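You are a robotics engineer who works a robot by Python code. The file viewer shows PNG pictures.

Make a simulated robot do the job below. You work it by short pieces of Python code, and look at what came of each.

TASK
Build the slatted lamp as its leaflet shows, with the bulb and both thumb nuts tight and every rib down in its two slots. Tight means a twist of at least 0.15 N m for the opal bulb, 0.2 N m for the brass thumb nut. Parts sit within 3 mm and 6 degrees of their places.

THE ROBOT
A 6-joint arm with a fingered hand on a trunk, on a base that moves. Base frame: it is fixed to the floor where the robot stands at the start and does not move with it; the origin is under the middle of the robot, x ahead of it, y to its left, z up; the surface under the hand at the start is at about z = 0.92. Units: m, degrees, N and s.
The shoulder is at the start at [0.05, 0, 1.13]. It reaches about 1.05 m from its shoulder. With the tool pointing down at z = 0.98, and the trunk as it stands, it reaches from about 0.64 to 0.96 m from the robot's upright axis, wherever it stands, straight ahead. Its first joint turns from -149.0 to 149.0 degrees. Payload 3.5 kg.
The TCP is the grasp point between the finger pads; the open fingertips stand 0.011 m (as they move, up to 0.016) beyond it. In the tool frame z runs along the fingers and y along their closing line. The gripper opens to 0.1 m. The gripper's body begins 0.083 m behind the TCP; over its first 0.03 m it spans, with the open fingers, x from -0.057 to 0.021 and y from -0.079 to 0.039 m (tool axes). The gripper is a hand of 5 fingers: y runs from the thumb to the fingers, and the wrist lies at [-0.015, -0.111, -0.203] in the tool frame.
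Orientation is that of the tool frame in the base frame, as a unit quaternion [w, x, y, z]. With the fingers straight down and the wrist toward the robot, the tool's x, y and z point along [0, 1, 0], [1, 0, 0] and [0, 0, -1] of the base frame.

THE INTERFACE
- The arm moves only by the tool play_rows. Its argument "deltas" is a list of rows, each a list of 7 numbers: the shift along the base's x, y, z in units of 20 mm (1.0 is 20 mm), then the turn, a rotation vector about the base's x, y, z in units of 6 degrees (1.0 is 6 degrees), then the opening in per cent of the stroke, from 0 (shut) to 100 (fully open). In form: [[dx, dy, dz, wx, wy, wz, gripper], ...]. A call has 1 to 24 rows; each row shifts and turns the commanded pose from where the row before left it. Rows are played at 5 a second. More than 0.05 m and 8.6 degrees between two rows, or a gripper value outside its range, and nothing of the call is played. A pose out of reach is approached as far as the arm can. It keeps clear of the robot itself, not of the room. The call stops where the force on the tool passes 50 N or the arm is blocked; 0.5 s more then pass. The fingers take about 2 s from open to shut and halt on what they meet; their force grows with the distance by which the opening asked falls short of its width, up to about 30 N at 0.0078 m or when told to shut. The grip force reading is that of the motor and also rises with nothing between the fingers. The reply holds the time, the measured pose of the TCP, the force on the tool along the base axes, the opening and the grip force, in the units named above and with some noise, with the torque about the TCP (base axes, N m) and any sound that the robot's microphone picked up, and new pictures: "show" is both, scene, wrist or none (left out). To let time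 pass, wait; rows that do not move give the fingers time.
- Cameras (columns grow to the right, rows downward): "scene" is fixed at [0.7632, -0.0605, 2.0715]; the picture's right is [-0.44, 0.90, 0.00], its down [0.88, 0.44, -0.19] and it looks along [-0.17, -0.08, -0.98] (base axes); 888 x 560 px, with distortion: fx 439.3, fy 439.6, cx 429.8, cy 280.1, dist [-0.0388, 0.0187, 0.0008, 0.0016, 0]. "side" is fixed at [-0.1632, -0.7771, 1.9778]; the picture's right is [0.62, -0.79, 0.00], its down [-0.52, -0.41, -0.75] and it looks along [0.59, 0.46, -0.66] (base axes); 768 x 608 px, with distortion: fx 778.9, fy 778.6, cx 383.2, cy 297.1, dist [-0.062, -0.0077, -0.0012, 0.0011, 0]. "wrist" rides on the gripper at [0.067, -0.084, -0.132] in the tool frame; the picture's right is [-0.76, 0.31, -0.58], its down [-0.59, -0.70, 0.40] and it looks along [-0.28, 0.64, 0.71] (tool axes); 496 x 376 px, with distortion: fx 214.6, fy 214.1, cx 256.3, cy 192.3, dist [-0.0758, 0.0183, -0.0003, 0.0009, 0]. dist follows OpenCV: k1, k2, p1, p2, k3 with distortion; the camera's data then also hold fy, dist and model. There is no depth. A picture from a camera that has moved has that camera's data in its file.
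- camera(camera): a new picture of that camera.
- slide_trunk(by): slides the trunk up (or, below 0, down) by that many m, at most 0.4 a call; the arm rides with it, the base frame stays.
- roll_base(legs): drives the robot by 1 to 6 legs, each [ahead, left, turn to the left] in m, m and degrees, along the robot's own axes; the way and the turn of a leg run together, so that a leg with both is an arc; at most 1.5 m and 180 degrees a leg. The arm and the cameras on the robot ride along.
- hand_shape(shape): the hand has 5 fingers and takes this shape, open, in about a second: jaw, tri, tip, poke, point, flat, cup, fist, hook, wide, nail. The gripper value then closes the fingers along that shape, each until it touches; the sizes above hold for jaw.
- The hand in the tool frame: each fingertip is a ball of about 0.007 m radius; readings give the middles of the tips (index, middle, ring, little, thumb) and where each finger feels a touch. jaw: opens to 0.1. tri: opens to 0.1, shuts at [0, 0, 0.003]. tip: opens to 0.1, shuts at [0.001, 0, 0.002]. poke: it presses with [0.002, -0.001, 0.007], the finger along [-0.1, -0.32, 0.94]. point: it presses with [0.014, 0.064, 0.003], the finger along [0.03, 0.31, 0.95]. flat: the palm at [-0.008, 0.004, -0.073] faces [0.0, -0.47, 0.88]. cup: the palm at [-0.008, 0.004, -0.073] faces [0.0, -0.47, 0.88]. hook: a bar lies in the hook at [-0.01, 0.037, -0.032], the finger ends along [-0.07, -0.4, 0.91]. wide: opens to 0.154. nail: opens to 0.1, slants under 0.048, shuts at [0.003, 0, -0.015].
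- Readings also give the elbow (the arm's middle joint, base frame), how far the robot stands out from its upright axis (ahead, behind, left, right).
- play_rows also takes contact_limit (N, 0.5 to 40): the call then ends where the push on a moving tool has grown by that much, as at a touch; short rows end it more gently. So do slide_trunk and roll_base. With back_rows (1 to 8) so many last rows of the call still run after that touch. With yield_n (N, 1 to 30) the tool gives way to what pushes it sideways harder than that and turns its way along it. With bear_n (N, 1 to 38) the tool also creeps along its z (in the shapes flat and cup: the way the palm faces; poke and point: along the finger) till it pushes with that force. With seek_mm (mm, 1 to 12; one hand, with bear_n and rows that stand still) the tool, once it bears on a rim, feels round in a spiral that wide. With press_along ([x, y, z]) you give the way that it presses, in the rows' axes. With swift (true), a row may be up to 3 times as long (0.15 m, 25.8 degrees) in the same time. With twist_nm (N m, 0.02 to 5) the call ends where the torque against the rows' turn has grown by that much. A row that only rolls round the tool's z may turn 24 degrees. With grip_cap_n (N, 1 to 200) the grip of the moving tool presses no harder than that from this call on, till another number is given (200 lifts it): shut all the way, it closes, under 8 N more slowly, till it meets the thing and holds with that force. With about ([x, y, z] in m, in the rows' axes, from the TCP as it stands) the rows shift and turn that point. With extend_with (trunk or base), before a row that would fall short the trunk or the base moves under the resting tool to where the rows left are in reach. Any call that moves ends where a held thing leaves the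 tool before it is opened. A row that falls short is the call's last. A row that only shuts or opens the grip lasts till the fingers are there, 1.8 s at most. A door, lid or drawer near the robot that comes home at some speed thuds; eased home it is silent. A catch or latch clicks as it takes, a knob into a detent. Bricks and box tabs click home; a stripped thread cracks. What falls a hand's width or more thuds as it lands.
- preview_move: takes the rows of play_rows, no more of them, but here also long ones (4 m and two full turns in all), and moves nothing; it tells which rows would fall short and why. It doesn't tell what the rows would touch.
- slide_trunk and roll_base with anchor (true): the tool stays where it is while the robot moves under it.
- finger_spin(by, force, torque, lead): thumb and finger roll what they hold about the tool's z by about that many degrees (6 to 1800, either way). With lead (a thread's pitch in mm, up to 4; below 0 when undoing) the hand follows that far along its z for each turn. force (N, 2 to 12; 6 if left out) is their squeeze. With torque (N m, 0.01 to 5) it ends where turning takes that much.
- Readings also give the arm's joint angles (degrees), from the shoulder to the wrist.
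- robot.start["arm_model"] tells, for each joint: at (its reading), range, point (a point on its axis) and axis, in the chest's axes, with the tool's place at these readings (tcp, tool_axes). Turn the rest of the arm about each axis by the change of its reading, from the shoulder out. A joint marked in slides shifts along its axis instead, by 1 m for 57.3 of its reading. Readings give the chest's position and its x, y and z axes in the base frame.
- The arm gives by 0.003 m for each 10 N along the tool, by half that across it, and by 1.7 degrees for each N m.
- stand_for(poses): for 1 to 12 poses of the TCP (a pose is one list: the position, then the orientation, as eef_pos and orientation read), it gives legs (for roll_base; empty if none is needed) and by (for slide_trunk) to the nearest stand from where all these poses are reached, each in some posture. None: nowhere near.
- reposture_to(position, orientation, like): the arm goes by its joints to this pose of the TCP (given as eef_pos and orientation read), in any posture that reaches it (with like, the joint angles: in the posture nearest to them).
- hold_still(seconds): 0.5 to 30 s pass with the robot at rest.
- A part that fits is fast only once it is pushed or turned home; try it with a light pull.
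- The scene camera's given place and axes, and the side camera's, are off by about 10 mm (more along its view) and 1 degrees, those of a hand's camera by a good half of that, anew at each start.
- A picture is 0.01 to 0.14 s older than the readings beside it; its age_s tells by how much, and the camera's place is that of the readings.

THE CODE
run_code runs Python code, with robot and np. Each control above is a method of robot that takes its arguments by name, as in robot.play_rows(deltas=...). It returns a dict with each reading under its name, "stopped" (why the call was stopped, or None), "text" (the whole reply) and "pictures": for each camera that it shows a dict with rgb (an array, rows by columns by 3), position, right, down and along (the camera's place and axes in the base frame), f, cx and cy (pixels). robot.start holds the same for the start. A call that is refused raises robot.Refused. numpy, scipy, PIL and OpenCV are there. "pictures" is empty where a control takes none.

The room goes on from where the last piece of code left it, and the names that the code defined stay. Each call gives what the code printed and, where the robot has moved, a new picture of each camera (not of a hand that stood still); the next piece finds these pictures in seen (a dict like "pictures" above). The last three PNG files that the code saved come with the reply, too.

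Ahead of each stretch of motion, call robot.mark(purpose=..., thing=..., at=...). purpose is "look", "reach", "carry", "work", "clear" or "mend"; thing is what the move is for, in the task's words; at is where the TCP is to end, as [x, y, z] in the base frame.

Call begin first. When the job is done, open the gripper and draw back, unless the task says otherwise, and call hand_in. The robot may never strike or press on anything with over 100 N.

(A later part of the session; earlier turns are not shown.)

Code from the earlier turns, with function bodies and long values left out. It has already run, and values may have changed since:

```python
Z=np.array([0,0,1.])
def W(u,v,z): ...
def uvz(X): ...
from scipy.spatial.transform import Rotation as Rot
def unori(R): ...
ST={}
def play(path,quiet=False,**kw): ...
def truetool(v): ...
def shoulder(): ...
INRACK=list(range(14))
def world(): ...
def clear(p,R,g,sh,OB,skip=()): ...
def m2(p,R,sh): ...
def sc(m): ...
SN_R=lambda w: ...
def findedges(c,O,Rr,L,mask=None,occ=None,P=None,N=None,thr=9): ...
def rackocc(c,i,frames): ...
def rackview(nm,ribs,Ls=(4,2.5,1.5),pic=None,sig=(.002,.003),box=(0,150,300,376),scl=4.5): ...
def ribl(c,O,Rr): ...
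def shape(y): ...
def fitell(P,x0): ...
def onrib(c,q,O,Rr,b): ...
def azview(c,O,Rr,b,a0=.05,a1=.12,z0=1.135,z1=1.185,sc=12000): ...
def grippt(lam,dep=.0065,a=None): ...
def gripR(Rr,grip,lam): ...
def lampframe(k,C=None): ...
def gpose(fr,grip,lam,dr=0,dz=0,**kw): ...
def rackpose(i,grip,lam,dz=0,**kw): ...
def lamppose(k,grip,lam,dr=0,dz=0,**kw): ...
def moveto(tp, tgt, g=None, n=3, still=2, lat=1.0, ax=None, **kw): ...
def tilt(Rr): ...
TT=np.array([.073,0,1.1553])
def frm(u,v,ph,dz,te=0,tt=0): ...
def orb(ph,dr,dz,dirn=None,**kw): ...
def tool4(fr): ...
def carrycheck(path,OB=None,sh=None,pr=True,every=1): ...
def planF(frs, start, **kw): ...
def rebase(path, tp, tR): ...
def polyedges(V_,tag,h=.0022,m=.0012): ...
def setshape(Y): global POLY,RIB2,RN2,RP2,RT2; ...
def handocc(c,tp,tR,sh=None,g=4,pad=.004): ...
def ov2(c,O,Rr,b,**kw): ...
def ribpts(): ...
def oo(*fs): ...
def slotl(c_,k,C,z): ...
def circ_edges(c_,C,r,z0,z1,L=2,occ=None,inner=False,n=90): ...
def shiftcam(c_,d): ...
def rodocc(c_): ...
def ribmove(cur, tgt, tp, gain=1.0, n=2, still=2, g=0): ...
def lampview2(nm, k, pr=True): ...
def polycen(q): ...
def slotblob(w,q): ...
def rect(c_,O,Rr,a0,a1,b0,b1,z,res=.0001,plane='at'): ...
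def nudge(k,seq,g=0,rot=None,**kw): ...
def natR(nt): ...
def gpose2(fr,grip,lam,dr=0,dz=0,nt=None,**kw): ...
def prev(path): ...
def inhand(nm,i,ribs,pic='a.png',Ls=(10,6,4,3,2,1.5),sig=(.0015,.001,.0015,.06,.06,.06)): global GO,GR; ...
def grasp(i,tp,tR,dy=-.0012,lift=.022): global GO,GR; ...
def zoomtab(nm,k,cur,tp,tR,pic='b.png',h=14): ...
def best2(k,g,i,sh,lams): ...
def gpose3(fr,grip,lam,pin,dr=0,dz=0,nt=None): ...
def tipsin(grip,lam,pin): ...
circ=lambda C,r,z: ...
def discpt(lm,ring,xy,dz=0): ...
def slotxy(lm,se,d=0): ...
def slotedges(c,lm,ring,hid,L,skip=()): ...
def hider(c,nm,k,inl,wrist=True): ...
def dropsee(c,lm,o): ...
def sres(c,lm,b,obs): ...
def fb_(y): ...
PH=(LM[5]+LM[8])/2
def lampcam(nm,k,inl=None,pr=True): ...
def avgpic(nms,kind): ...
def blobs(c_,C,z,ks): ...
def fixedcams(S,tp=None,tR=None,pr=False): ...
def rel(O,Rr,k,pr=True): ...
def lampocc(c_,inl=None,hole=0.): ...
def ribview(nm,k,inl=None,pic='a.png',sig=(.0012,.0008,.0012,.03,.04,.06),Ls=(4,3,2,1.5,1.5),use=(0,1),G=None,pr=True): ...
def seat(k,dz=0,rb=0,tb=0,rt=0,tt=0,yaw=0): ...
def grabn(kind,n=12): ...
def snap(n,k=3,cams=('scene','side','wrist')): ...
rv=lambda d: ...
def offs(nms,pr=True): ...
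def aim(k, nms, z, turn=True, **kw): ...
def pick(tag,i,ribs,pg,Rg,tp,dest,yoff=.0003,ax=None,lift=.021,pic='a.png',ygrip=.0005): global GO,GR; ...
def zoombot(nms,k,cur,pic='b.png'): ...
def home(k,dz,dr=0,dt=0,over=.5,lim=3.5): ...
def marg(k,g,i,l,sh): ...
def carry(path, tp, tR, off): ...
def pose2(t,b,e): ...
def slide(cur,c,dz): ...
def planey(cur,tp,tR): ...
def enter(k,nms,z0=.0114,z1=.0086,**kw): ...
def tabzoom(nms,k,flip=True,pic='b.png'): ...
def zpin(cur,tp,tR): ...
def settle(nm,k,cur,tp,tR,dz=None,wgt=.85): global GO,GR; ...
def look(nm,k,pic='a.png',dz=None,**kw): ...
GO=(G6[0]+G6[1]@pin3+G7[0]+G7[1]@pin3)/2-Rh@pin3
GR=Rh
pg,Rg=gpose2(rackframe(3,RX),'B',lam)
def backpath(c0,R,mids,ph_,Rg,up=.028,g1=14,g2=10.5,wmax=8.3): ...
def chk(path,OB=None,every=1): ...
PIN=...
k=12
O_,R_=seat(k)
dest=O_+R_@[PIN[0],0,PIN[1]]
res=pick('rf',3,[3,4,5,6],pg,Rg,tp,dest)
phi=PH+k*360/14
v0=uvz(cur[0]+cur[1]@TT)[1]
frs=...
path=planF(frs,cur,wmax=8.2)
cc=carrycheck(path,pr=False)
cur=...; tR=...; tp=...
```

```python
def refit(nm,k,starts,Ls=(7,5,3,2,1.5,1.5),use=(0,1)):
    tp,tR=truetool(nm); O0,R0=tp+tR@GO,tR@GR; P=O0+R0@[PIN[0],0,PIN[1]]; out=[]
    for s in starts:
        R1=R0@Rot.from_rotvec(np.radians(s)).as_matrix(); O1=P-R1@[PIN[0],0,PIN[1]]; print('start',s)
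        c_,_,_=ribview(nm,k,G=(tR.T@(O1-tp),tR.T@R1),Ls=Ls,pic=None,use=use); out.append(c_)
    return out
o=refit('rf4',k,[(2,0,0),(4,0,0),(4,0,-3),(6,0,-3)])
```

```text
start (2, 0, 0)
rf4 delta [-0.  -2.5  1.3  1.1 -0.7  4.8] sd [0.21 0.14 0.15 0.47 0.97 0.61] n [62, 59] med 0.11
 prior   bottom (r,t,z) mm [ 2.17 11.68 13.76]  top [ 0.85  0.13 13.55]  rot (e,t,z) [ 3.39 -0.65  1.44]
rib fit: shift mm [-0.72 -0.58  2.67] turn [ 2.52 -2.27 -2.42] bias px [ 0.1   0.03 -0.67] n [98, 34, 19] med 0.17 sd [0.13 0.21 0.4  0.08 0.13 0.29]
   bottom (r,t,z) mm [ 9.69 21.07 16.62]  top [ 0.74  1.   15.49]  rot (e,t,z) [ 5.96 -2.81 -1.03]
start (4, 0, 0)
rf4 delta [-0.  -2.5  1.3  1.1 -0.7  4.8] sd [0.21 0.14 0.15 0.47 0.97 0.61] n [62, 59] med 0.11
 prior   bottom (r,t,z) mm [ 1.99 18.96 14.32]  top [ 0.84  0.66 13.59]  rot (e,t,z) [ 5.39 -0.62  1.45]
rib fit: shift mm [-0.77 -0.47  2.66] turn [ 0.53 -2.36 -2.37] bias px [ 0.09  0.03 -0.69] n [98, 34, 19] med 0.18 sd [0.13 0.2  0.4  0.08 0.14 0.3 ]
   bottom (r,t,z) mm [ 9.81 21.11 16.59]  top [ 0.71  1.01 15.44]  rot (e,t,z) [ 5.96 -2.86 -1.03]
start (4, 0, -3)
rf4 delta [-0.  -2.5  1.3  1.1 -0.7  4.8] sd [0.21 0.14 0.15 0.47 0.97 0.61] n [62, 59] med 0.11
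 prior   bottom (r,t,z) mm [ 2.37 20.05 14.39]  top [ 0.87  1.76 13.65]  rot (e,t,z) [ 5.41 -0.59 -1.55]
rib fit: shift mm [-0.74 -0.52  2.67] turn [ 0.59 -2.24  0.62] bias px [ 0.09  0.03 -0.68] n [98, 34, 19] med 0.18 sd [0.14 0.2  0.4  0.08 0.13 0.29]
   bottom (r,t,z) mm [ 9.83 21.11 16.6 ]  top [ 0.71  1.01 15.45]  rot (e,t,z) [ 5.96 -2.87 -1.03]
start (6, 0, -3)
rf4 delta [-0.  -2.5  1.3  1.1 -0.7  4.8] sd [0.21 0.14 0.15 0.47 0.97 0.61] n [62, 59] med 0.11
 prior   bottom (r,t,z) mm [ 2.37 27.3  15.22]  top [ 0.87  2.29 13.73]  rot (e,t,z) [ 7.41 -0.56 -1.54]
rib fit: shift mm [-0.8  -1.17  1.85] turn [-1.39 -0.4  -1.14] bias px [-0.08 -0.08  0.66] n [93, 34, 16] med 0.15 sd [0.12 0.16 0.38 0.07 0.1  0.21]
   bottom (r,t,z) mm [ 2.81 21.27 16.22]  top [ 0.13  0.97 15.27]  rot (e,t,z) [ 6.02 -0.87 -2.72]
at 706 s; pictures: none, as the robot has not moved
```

```python
tp,tR=truetool('rf4'); G=(tR.T@(o[3][0]-tp),tR.T@o[3][1])
cur,tp,tR=ribview('rf4',k,G=G,Ls=(3,2,1.5,1.5),pic='a.png')
print((tR.T@cur[1])[:,1].round(3))
GO,GR=tR.T@(cur[0]-tp),tR.T@cur[1]; Gsave=(GO.copy(),GR.copy())
INRACK_=list(INRACK)
c3,tp3,tR3=inhand('rf3',3,[4,5,6],pic='b.png',Ls=(4,3,2,1.5)); print(zpin(c3,tp3,tR3)); GO,GR=Gsave
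```

```text
rf4 delta [-0.  -2.5  1.3  1.1 -0.7  4.8] sd [0.21 0.14 0.15 0.47 0.97 0.61] n [62, 59] med 0.11
 prior   bottom (r,t,z) mm [ 2.81 21.27 16.22]  top [ 0.13  0.97 15.27]  rot (e,t,z) [ 6.02 -0.87 -2.72]
rib fit: shift mm [-0.02 -0.03  0.08] turn [ 0.   -0.01  0.  ] bias px [-0.09 -0.08  0.67] n [93, 34, 16] med 0.14 sd [0.12 0.15 0.31 0.06 0.1  0.2 ]
   bottom (r,t,z) mm [ 2.82 21.24 16.29]  top [ 0.11  0.93 15.34]  rot (e,t,z) [ 6.02 -0.88 -2.72]
[0.026 1.    0.001]
rf3 delta [ 1.5  0.7 -1.5 -1.3 -0.1 -0.7] n 313 med |res| 0.16
rib fit: shift mm [0.21 0.02 0.03] turn [-0.82 -1.03  0.14] bias px [0.] n [59] med 0.15 sd [0.23 0.36 0.56 0.08 0.32 0.51]
normal [0.022 1.    0.015] pin in tool [ 0.4 -0.7  1.4] top tab [ 0.8675 -0.1506  1.1804] bottom [ 0.8688 -0.1664  0.9873]
1.159965533780614
at 706 s; pictures: a.png, b.png
```

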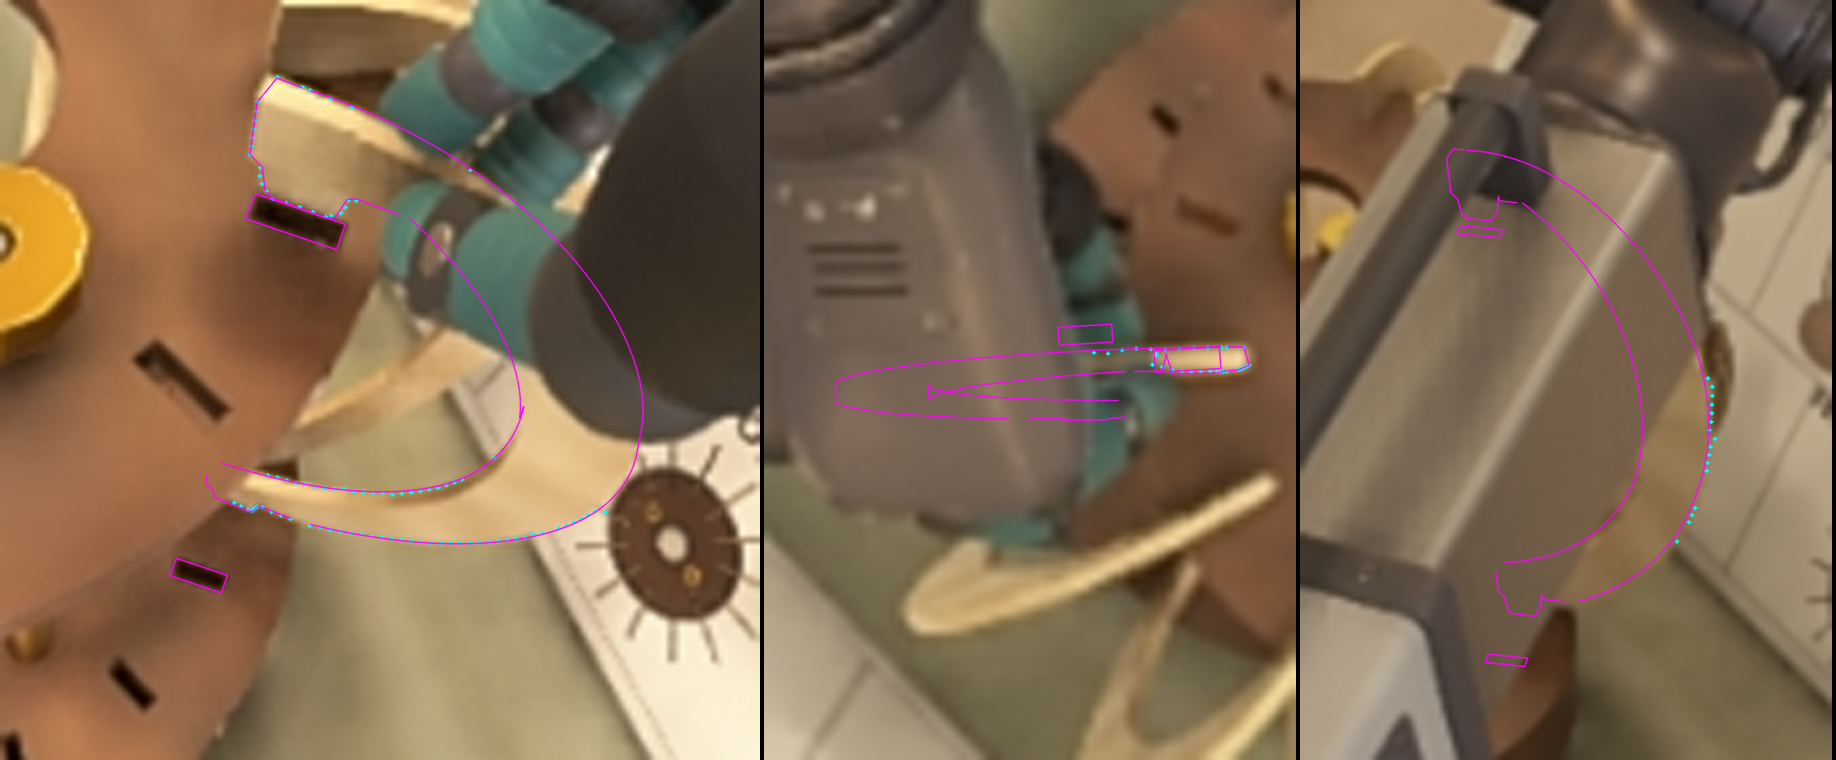

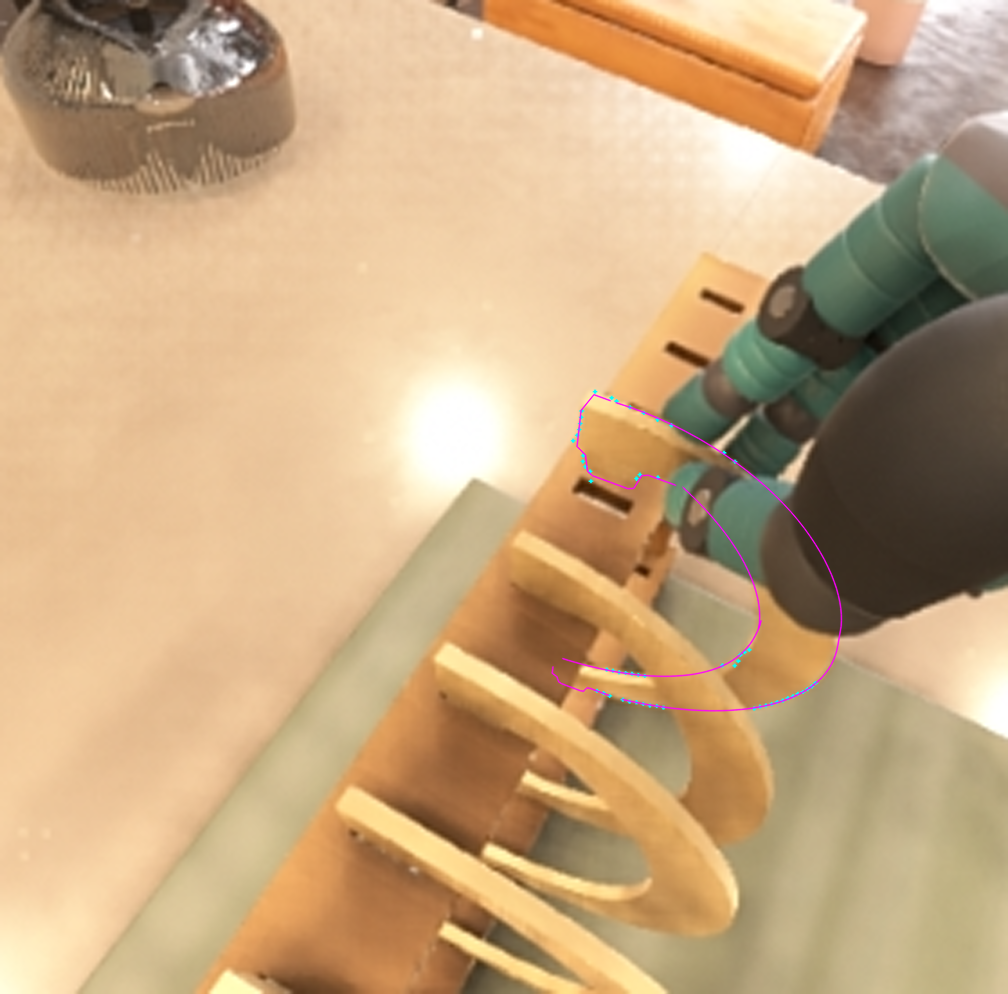

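```python
ZP=1.1616
cur=settle('rf4',k,cur,tp,tR)
c0,Rc=aim(k,['rf4'],.012); print(unori(Rc),m2(c0,Rc,shoulder()),clear(c0,Rc,4,shoulder(),world())[:2])
mid=((ST['cp']+c0)/2+Z*.0005,Rot.from_rotvec(Rot.from_matrix(Rc@ST['cR'].T).as_rotvec()*.55).as_matrix()@ST['cR'],0)
r=play([mid]+[(c0,Rc,0)]*3)
cur,tp,tR=look('rf5',k)
```

```text
by pick height dz -1.52 used -1.30; plane y 0.04 fingers -0.63   bottom (r,t,z) mm [ 2.81 21.69 14.95]  top [ 0.04  1.81 14.05]  rot (e,t,z) [ 5.89 -0.9  -2.72]
 off rf4 [-0.99  1.49  1.1 ] [-0.18 -0.01  0.12]
[46.2139 -0.3665 24.7331] [ 34.6969 163.5725] [(0.01219445301773774, 'thumb', 'lamp'), (0.01235847079146355, 'index', 'lamp')]
t 706.7 uvz [0.688  0.2857 1.1761] ori [45.81 -0.64 24.82] F [-1.   0.6 -0.5] T [-0.01  0.01 -0.01] w 0.0 gf 12.0 q [-14.5, 103.3, 0.0, 9.7, 28.8, -71.0, -5.6]  
  > mean force: [0.14, -0.38, -0.27]
  > touch: [[0.0097, 0.0005, 0.002], [-0.0094, 0.0018, 0.0033], -, -, [0.0006, -0.0014, 0.0026]]
  > joints allow a turn about the tool's z of: [100.0, -50.0]
   err mm [-0.8 -0.4  1. ]
rf5 delta [ 0.8 -0.9  0.7 -4.1  0.7  6.4] sd [0.14 0.17 0.16 0.58 0.69 0.7 ] n [60, 42] med 0.10
 prior   bottom (r,t,z) mm [ 0.9   0.46 12.3 ]  top [ 0.75  0.09 12.44]  rot (e,t,z) [ 0.09 -0.26  0.07]
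rib fit: shift mm [ 0.13 -0.69  0.85] turn [ 0.36  0.17 -0.11] bias px [-0.04  0.05  0.53] n [98, 35, 8] med 0.14 sd [0.12 0.2  0.43 0.05 0.13 0.2 ]
   bottom (r,t,z) mm [ 0.41  1.13 13.22]  top [ 0.83 -0.47 13.35]  rot (e,t,z) [ 0.45 -0.09 -0.04]
 by pick height dz -1.10 used -0.93; plane y -0.13 fingers -0.63   bottom (r,t,z) mm [ 0.38  1.34 12.28]  top [ 0.75  0.03 12.42]  rot (e,t,z) [ 0.37 -0.11 -0.04]
 off rf5 [-0.41  1.08  1.42] [-0.13 -0.12  0.19]
at 707 s; pictures: scene, wrist, side, a.png
```

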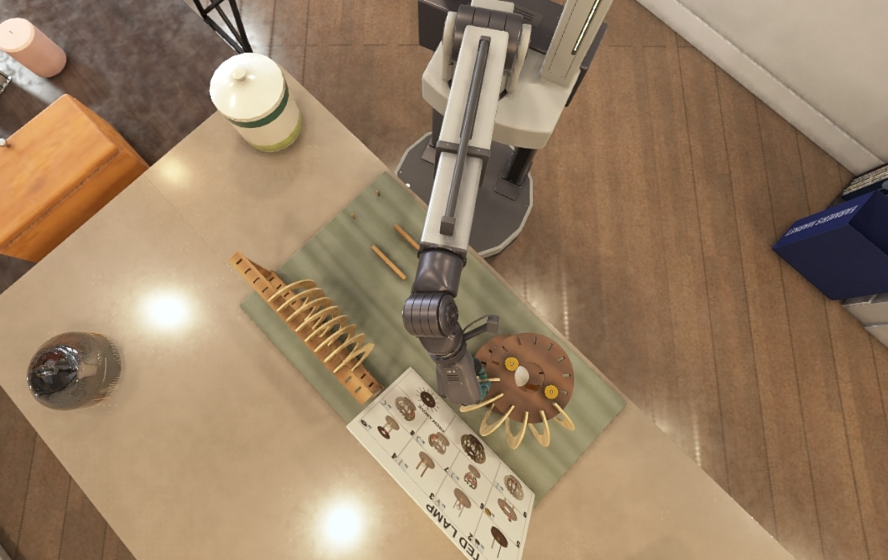

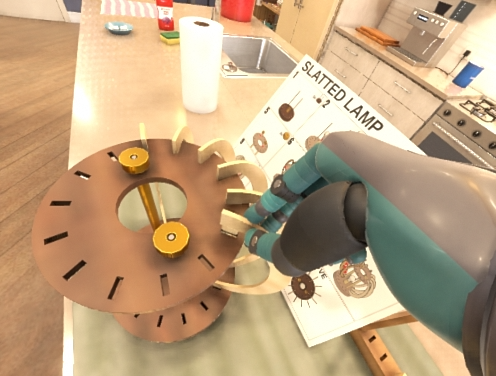

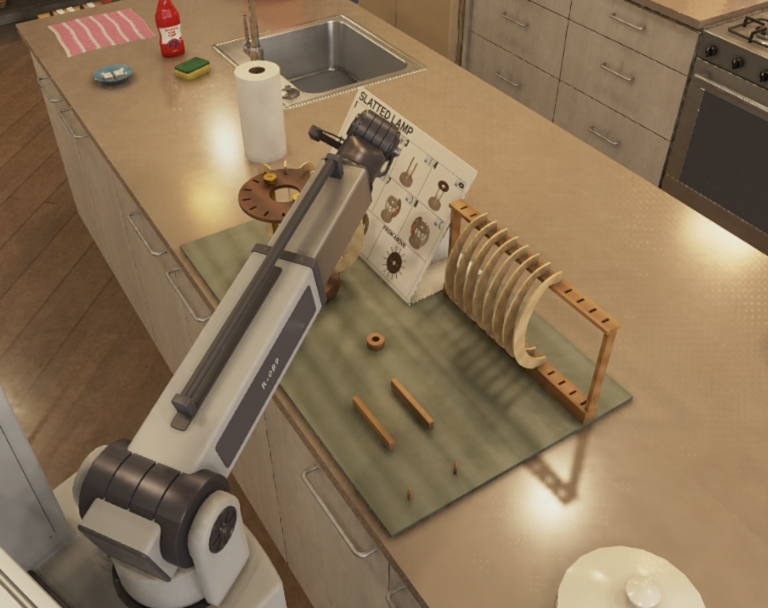

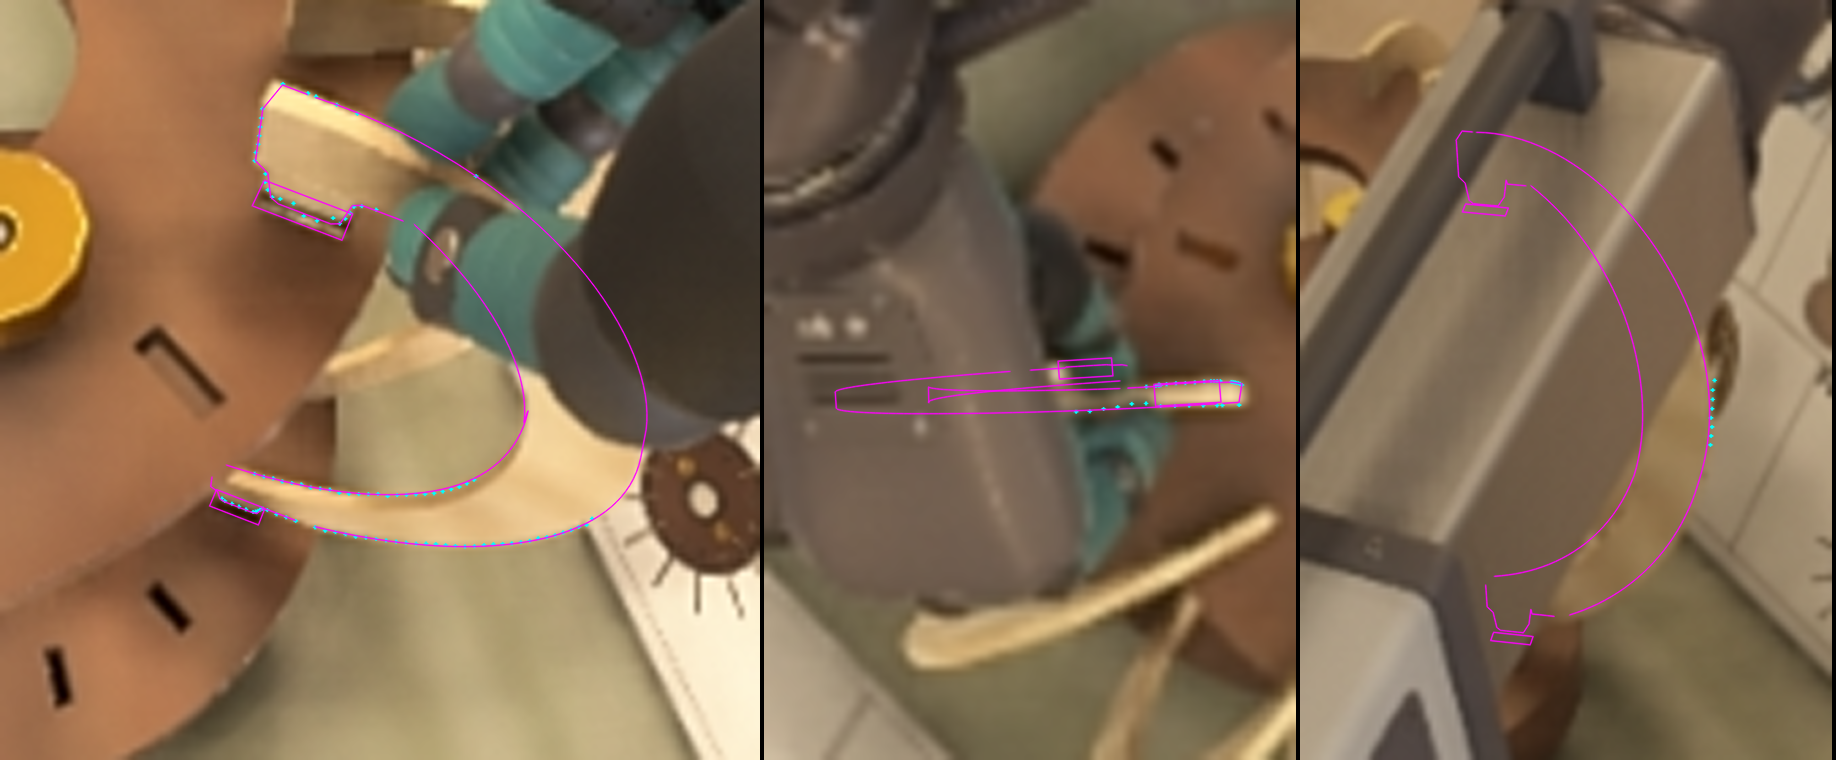

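```python
c0,Rc=aim(k,['rf4','rf5'],.0113); print((lampframe(k)[1].T@(c0-ST['cp'])*1e3).round(2), np.degrees(lampframe(k)[1].T@Rot.from_matrix(Rc@ST['cR'].T).as_rotvec()).round(2))
r=play([(c0,Rc,0)]*3)
cur,tp,tR=look('rf6',k)
```

```text
off rf4 [-0.99  1.49  1.1 ] [-0.18 -0.01  0.12]
 off rf5 [-0.41  1.08  1.42] [-0.13 -0.12  0.19]
[-0.4   0.15 -0.78] [-0.34 -0.13  0.07]
t 707.4 uvz [0.6864 0.2877 1.1749] ori [45.92 -0.55 24.73] F [-0.7 -0.4  0.6] T [-0.    0.01 -0.03] w 0.0 gf 12.0 q [-14.6, 103.2, 0.0, 9.6, 28.8, -70.8, -5.6]  
  > mean force: [0.1, -0.12, -0.36]
  > touch: [[0.0089, 0.0012, 0.0017], [-0.0088, 0.0017, 0.0036], -, -, [-0.0001, -0.0008, 0.0029]]
  > joints allow a turn about the tool's z of: [100.0, -50.0]
   err mm [-2.1  1.1  0.6]
rf6 delta [ 0.9 -1.7  0.5 -0.6  1.8  4.1] sd [0.26 0.16 0.16 0.6  1.13 0.75] n [55, 40] med 0.15
 prior   bottom (r,t,z) mm [-0.24  0.64 11.13]  top [-0.03 -0.16 11.27]  rot (e,t,z) [ 0.22 -0.15 -0.22]
rib fit: shift mm [-0.02 -0.18  0.34] turn [ 0.06 -0.05 -0.12] bias px [-0.05  0.06  0.79] n [96, 35, 11] med 0.15 sd [0.12 0.17 0.39 0.06 0.1  0.2 ]
   bottom (r,t,z) mm [-0.07  0.72 11.45]  top [-0.04 -0.29 11.59]  rot (e,t,z) [ 0.28 -0.2  -0.34]
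 by pick height dz -0.51 used -0.43; plane y -0.08 fingers -0.63   bottom (r,t,z) mm [-0.09  0.82 11.02]  top [-0.07 -0.06 11.16]  rot (e,t,z) [ 0.24 -0.21 -0.34]
 off rf6 [-0.95  1.08  1.06] [ 0.06 -0.18 -0.06]
at 707 s; pictures: scene, wrist, side, a.png
```

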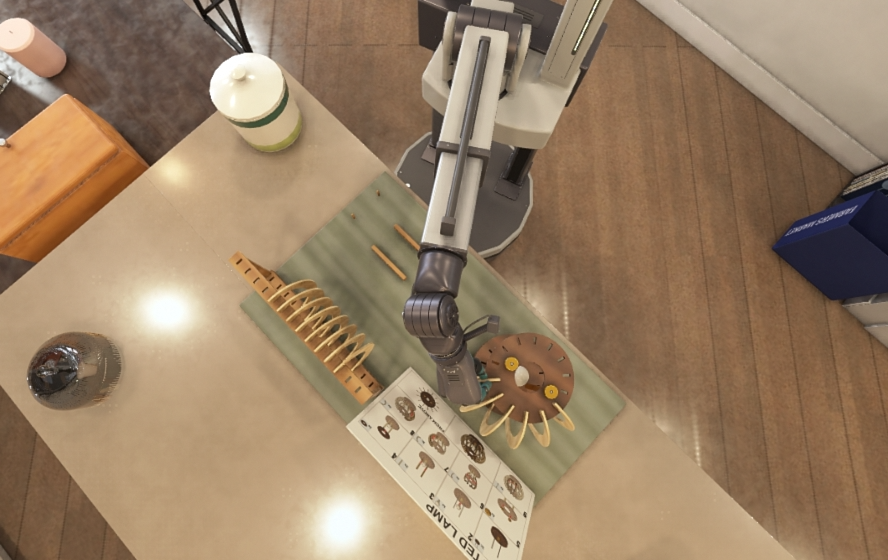

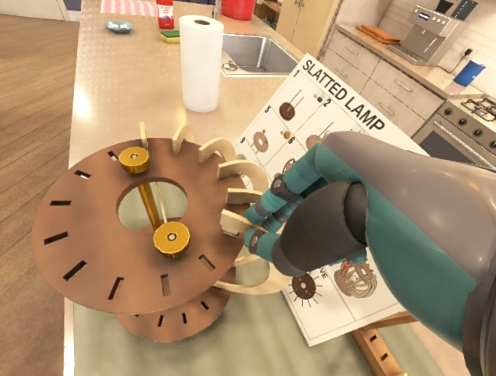

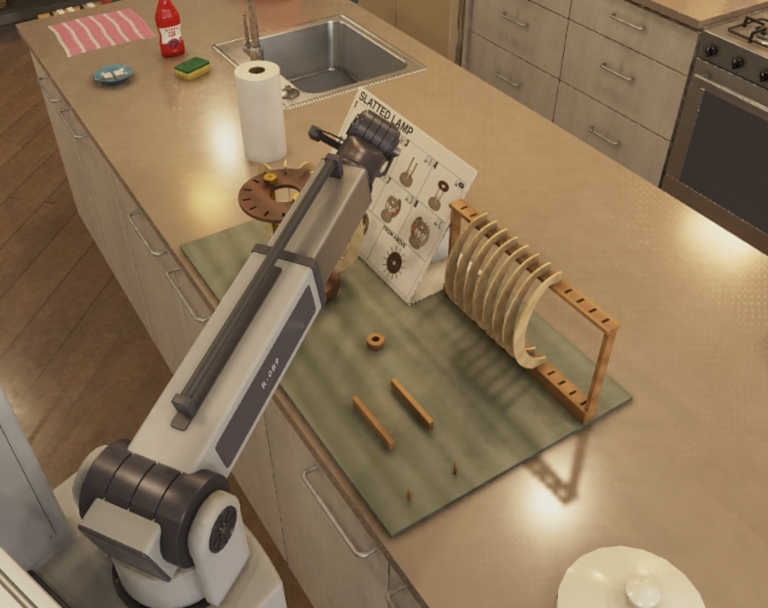

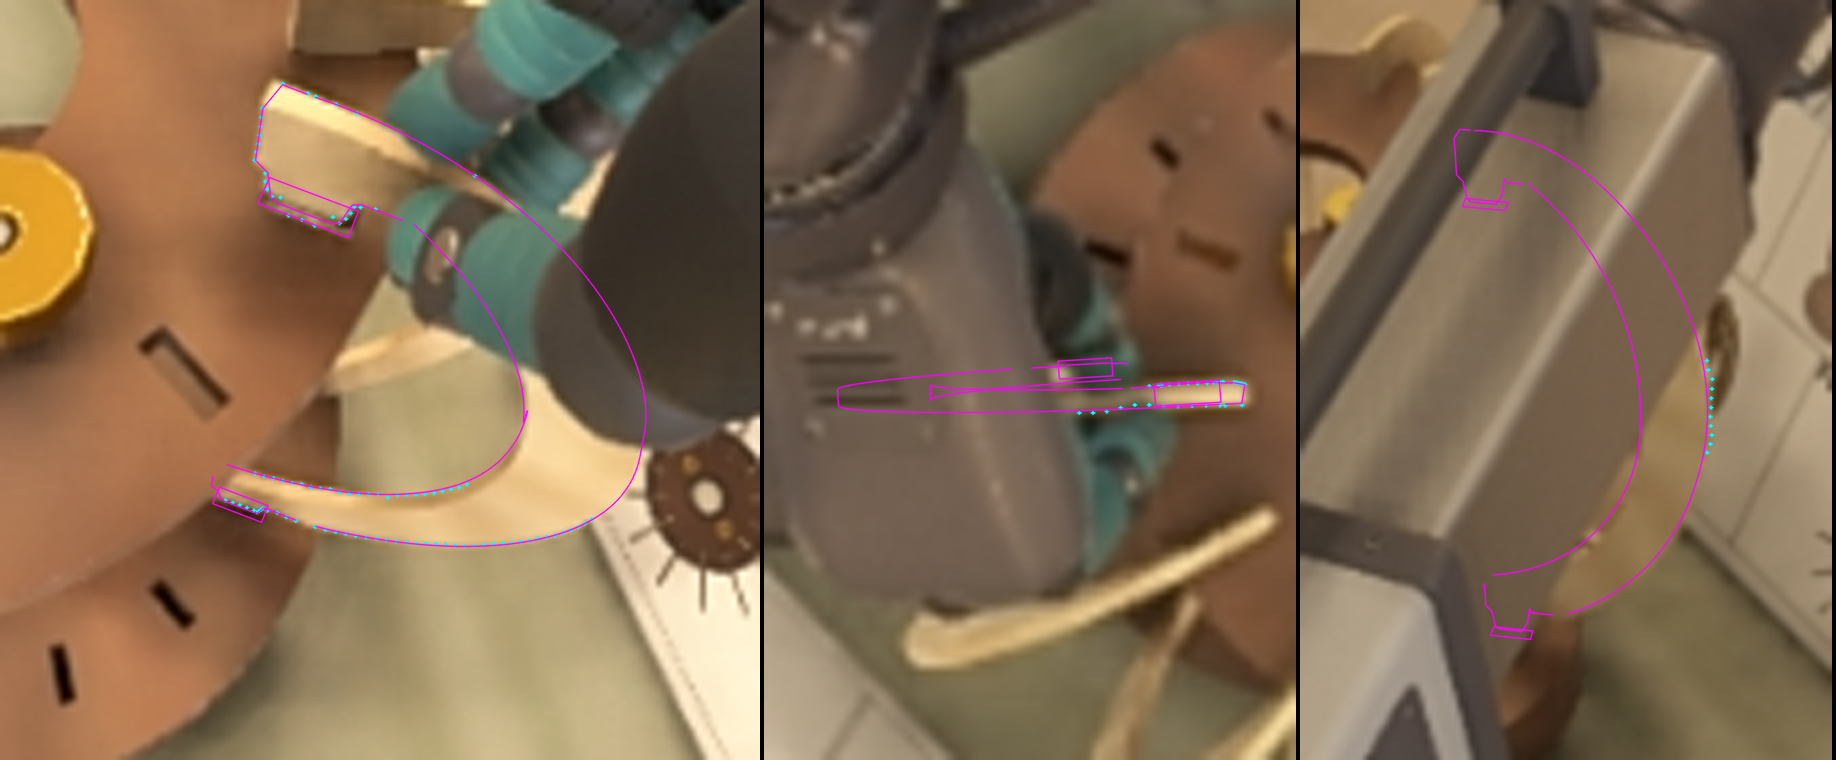

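```python
c0,Rc=aim(k,['rf5','rf6'],.0112); print((lampframe(k)[1].T@(c0-ST['cp'])*1e3).round(2), np.degrees(lampframe(k)[1].T@Rot.from_matrix(Rc@ST['cR'].T).as_rotvec()).round(2))
r=play([(c0,Rc,0)]*3)
cur,tp,tR=look('rf7',k)
```

```text
off rf5 [-0.41  1.08  1.42] [-0.13 -0.12  0.19]
 off rf6 [-0.95  1.08  1.06] [ 0.06 -0.18 -0.06]
[-0.09  0.09  0.01] [-0.17  0.04  0.22]
t 708.1 uvz [0.6867 0.2874 1.1754] ori [46.16 -0.96 24.58] F [-0.   0.6 -0.4] T [0.03 0.   0.01] w 0.0 gf 12.1 q [-14.6, 103.3, 0.0, 9.7, 28.7, -71.3, -5.7]  
  > mean force: [-0.15, 0.22, -0.24]
  > touch: [[0.0089, 0.0023, 0.002], [-0.0086, 0.0014, 0.0033], -, -, [-0.0003, -0.0017, 0.0031]]
  > joints allow a turn about the tool's z of: [100.0, -50.0]
   err mm [-1.8  0.8  1.1]
rf7 delta [ 0.4 -1.6  0.4  3.6  3.3  6.4] sd [0.16 0.16 0.15 0.58 0.78 0.73] n [57, 40] med 0.11
 prior   bottom (r,t,z) mm [ 0.23 -0.7  11.34]  top [ 0.05 -0.05 11.48]  rot (e,t,z) [-0.21 -0.27  0.15]
rib fit: shift mm [ 0.16 -0.34  0.3 ] turn [0.14 0.03 0.17] bias px [ 0.02 -0.01  0.44] n [96, 35, 9] med 0.16 sd [0.14 0.18 0.47 0.06 0.12 0.22]
   bottom (r,t,z) mm [ 0.28 -0.6  11.65]  top [ 0.2  -0.41 11.79]  rot (e,t,z) [-0.07 -0.24  0.31]
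 by pick height dz -0.37 used -0.32; plane y -0.24 fingers -0.63   bottom (r,t,z) mm [ 0.26 -0.53 11.33]  top [ 0.17 -0.25 11.47]  rot (e,t,z) [-0.1  -0.24  0.31]
 off rf7 [-0.64  1.14  1.4 ] [-0.21 -0.06  0.21]
at 708 s; pictures: scene, wrist, side, a.png
```

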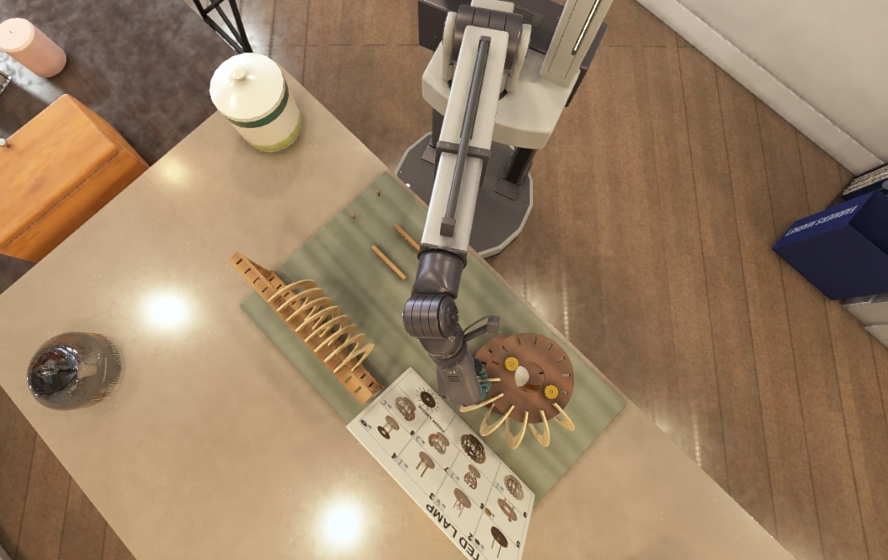

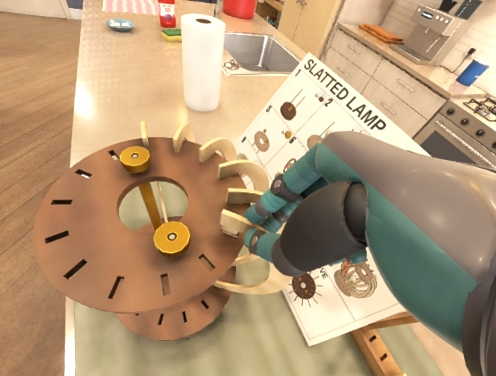

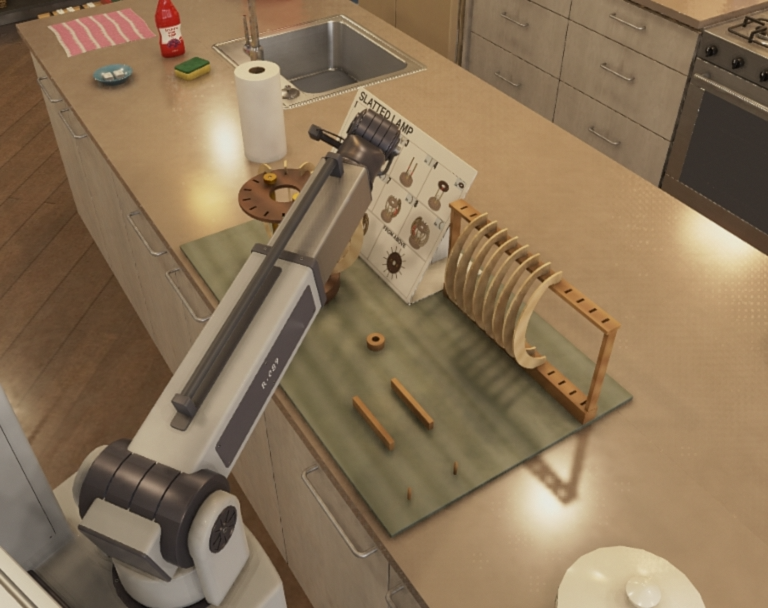

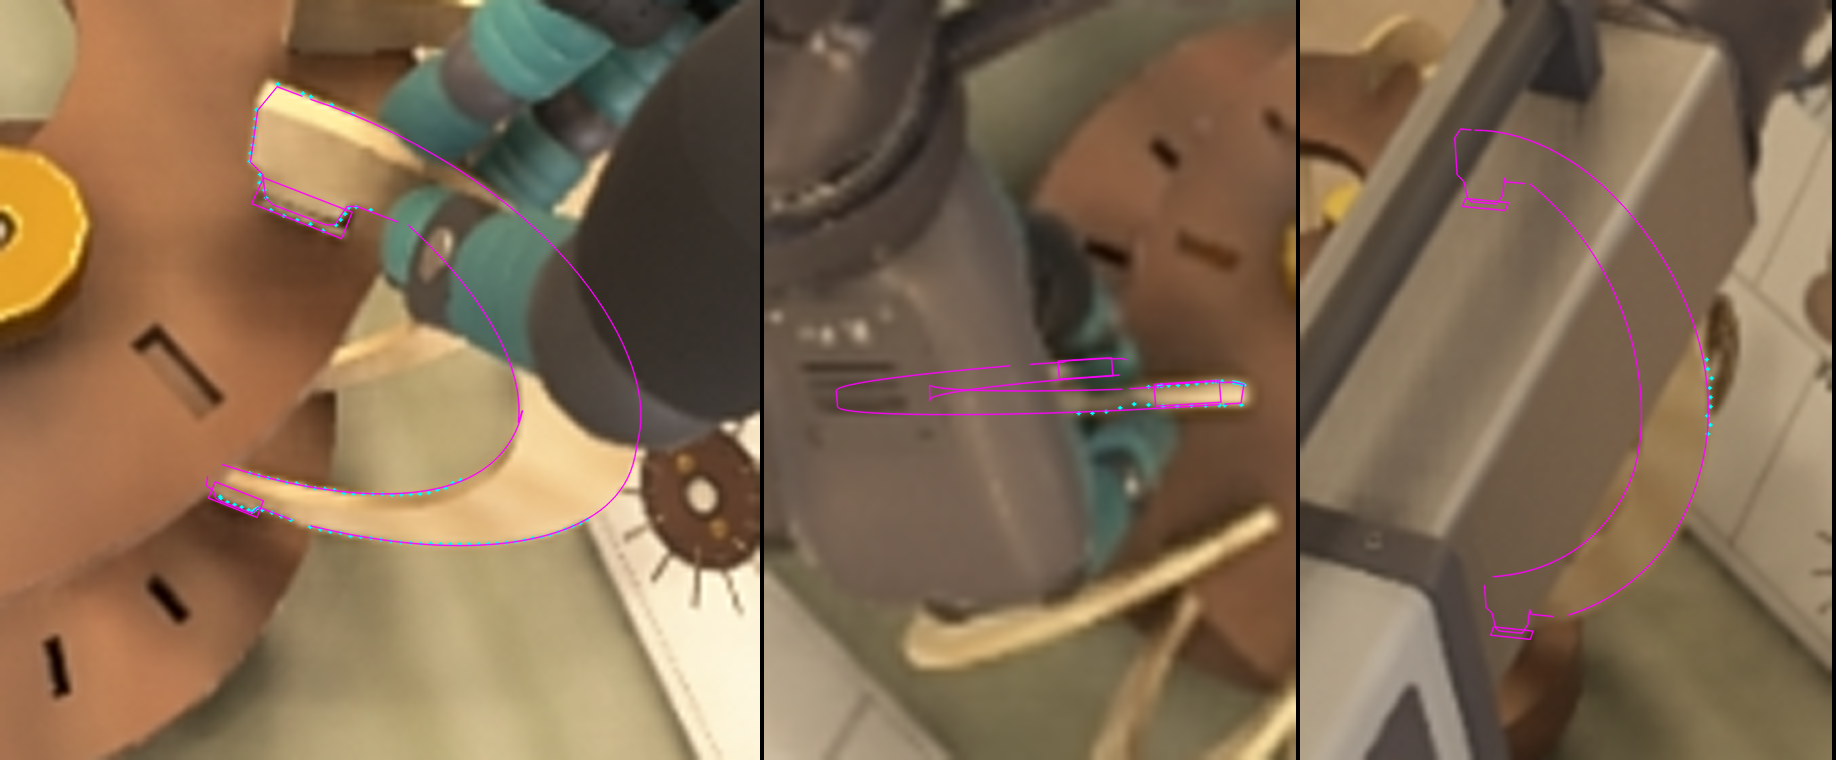

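```python
r=enter(k,['rf4','rf5','rf6','rf7'],z0=.0112,z1=.0087)
cur,tp,tR=look('rf8',k)
```

```text
off rf4 [-0.99  1.49  1.1 ] [-0.18 -0.01  0.12]
 off rf5 [-0.41  1.08  1.42] [-0.13 -0.12  0.19]
 off rf6 [-0.95  1.08  1.06] [ 0.06 -0.18 -0.06]
 off rf7 [-0.64  1.14  1.4 ] [-0.21 -0.06  0.21]
 share (r,t) mm top [-0.05  0.14]
 shift [-0.06  0.41  0.02]
t 709.4 uvz [0.6884 0.286  1.1728] ori [46.16 -0.96 24.58] F [-0.4  0.6 -0.7] T [-0.01 -0.01  0.  ] w 0.0 gf 11.6 q [-14.6, 103.0, 0.0, 9.7, 28.8, -71.1, -5.8]  
  > mean force: [0.12, 0.51, 0.13]
  > touch: [[0.009, 0.0012, 0.0016], [-0.0079, 0.0019, 0.0032], -, -, [0.0002, -0.0015, 0.0026]]
  > joints allow a turn about the tool's z of: [100.0, -50.0]
   err mm [-0.3 -1.   1. ]
rf8 delta [ 0.1 -1.7  1.   0.9  2.7  6.3] sd [0.15 0.17 0.14 0.7  0.74 0.68] n [62, 40] med 0.12
 prior   bottom (r,t,z) mm [ 0.49 -0.11  9.01]  top [0.36 0.12 9.15]  rot (e,t,z) [-0.09 -0.26  0.31]
rib fit: shift mm [ 0.03 -0.36  0.98] turn [-0.   -0.02  0.09] bias px [-0.01 -0.01  0.61] n [97, 35, 10] med 0.12 sd [0.13 0.19 0.42 0.05 0.09 0.2 ]
   bottom (r,t,z) mm [ 0.61 -0.5   9.99]  top [ 0.39 -0.27 10.12]  rot (e,t,z) [-0.09 -0.28  0.4 ]
 by pick height dz -1.04 used -0.89; plane y -0.13 fingers -0.63   bottom (r,t,z) mm [ 0.58 -0.31  9.1 ]  top [0.31 0.18 9.24]  rot (e,t,z) [-0.16 -0.3   0.4 ]
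 off rf8 [-0.49  0.94  1.56] [-0.21 -0.08  0.21]
at 709 s; pictures: scene, wrist, side, a.png
```

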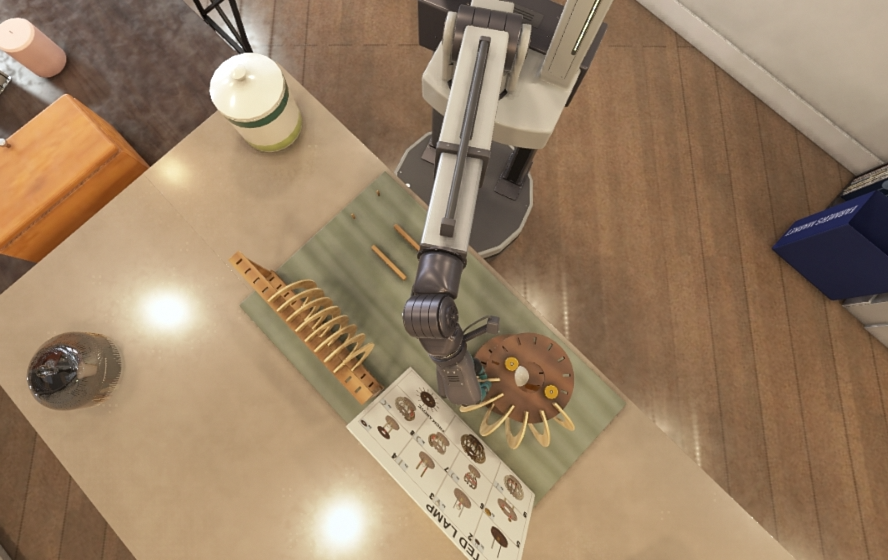

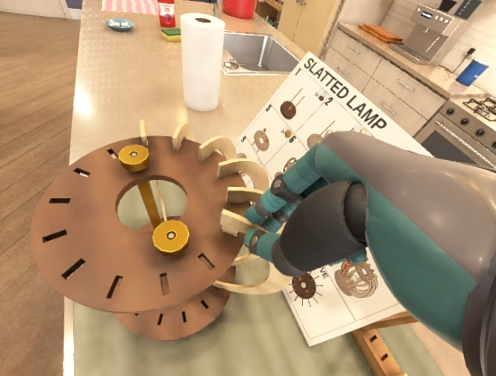

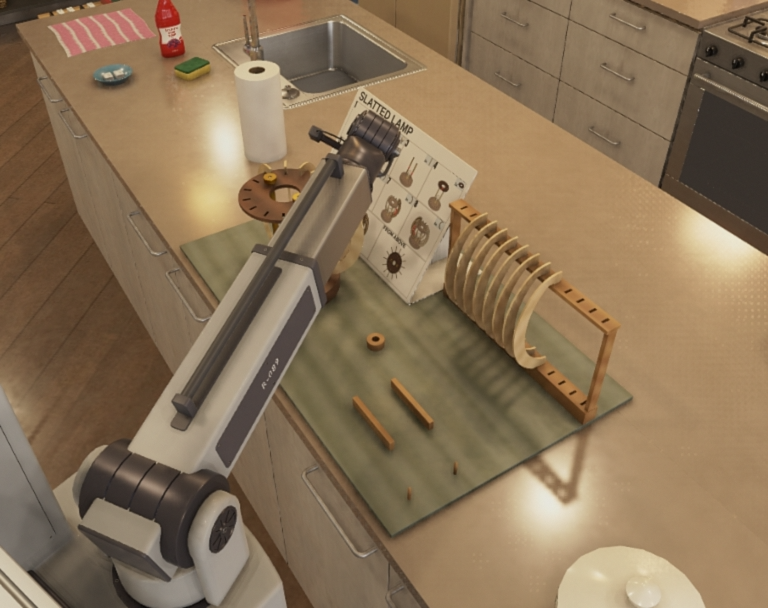

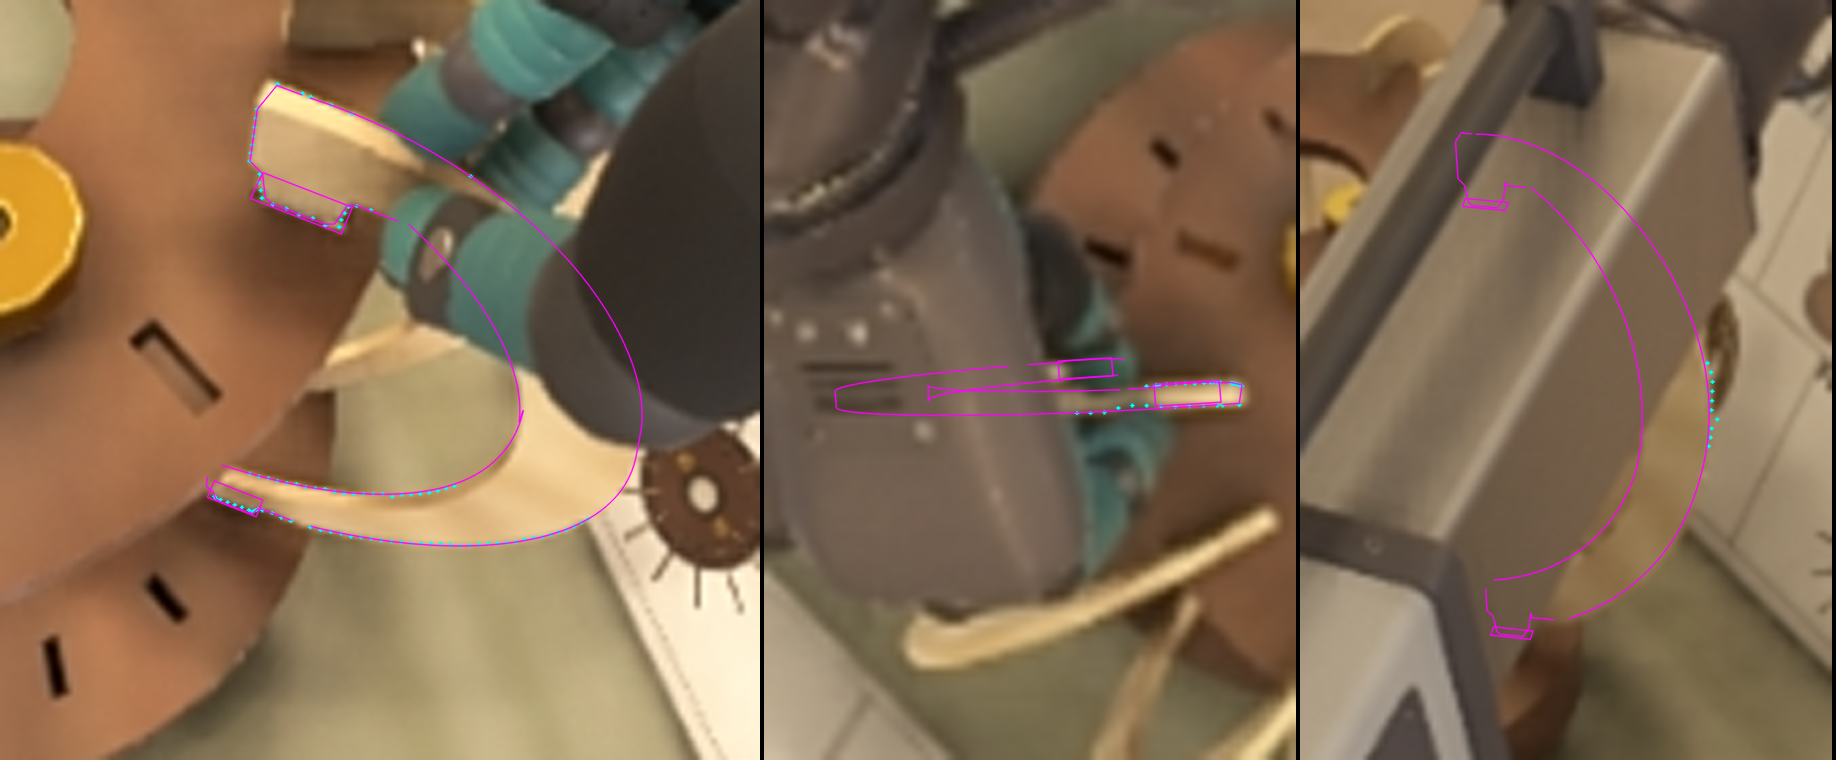

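```python
r=home(k,9.0,-.2,0)
cur,tp,tR=look('rf9',k)
```

```text
t 710.8 uvz [0.6869 0.2869 1.1643] ori [46.03 -0.83 24.55] F [ 0.8 -0.9  3.3] T [0.01 0.   0.02] w 0.0 gf 11.6 q [-14.7, 102.3, 0.0, 9.6, 28.9, -70.4, -6.2]  
  > mean force: [0.72, -1.13, 2.57]
  > touch: [[0.0097, 0.001, 0.0021], [-0.0091, 0.0024, 0.0033], -, -, [0.0, -0.0014, 0.0031]]
  > joints allow a turn about the tool's z of: [100.0, -50.0]
   err mm [-1.7 -0.2  2. ]
rf9 delta [ 0.8 -2.2 -0.1  0.4  3.3  5.5] sd [0.14 0.14 0.12 0.52 0.68 0.6 ] n [63, 44] med 0.09
 prior   bottom (r,t,z) mm [ 0.08 -0.29  1.1 ]  top [-0.18 -0.06  1.24]  rot (e,t,z) [-0.09 -0.29  0.35]
rib fit: shift mm [ 0.22 -0.24  0.81] turn [ 0.17  0.02 -0.07] bias px [-0.02  0.02  0.49] n [83, 35, 9] med 0.11 sd [0.14 0.2  0.45 0.05 0.16 0.25]
   bottom (r,t,z) mm [0.22 0.12 1.92]  top [ 0.03 -0.22  2.06]  rot (e,t,z) [ 0.08 -0.27  0.28]
 by pick height dz -0.97 used -0.82; plane y 0.09 fingers -0.63   bottom (r,t,z) mm [0.19 0.3  1.1 ]  top [-0.04  0.21  1.23]  rot (e,t,z) [ 0.01 -0.29  0.28]
 off rf9 [-0.9   0.93  3.06] [-0.15 -0.13  0.16]
at 711 s; pictures: scene, wrist, side, a.png
```

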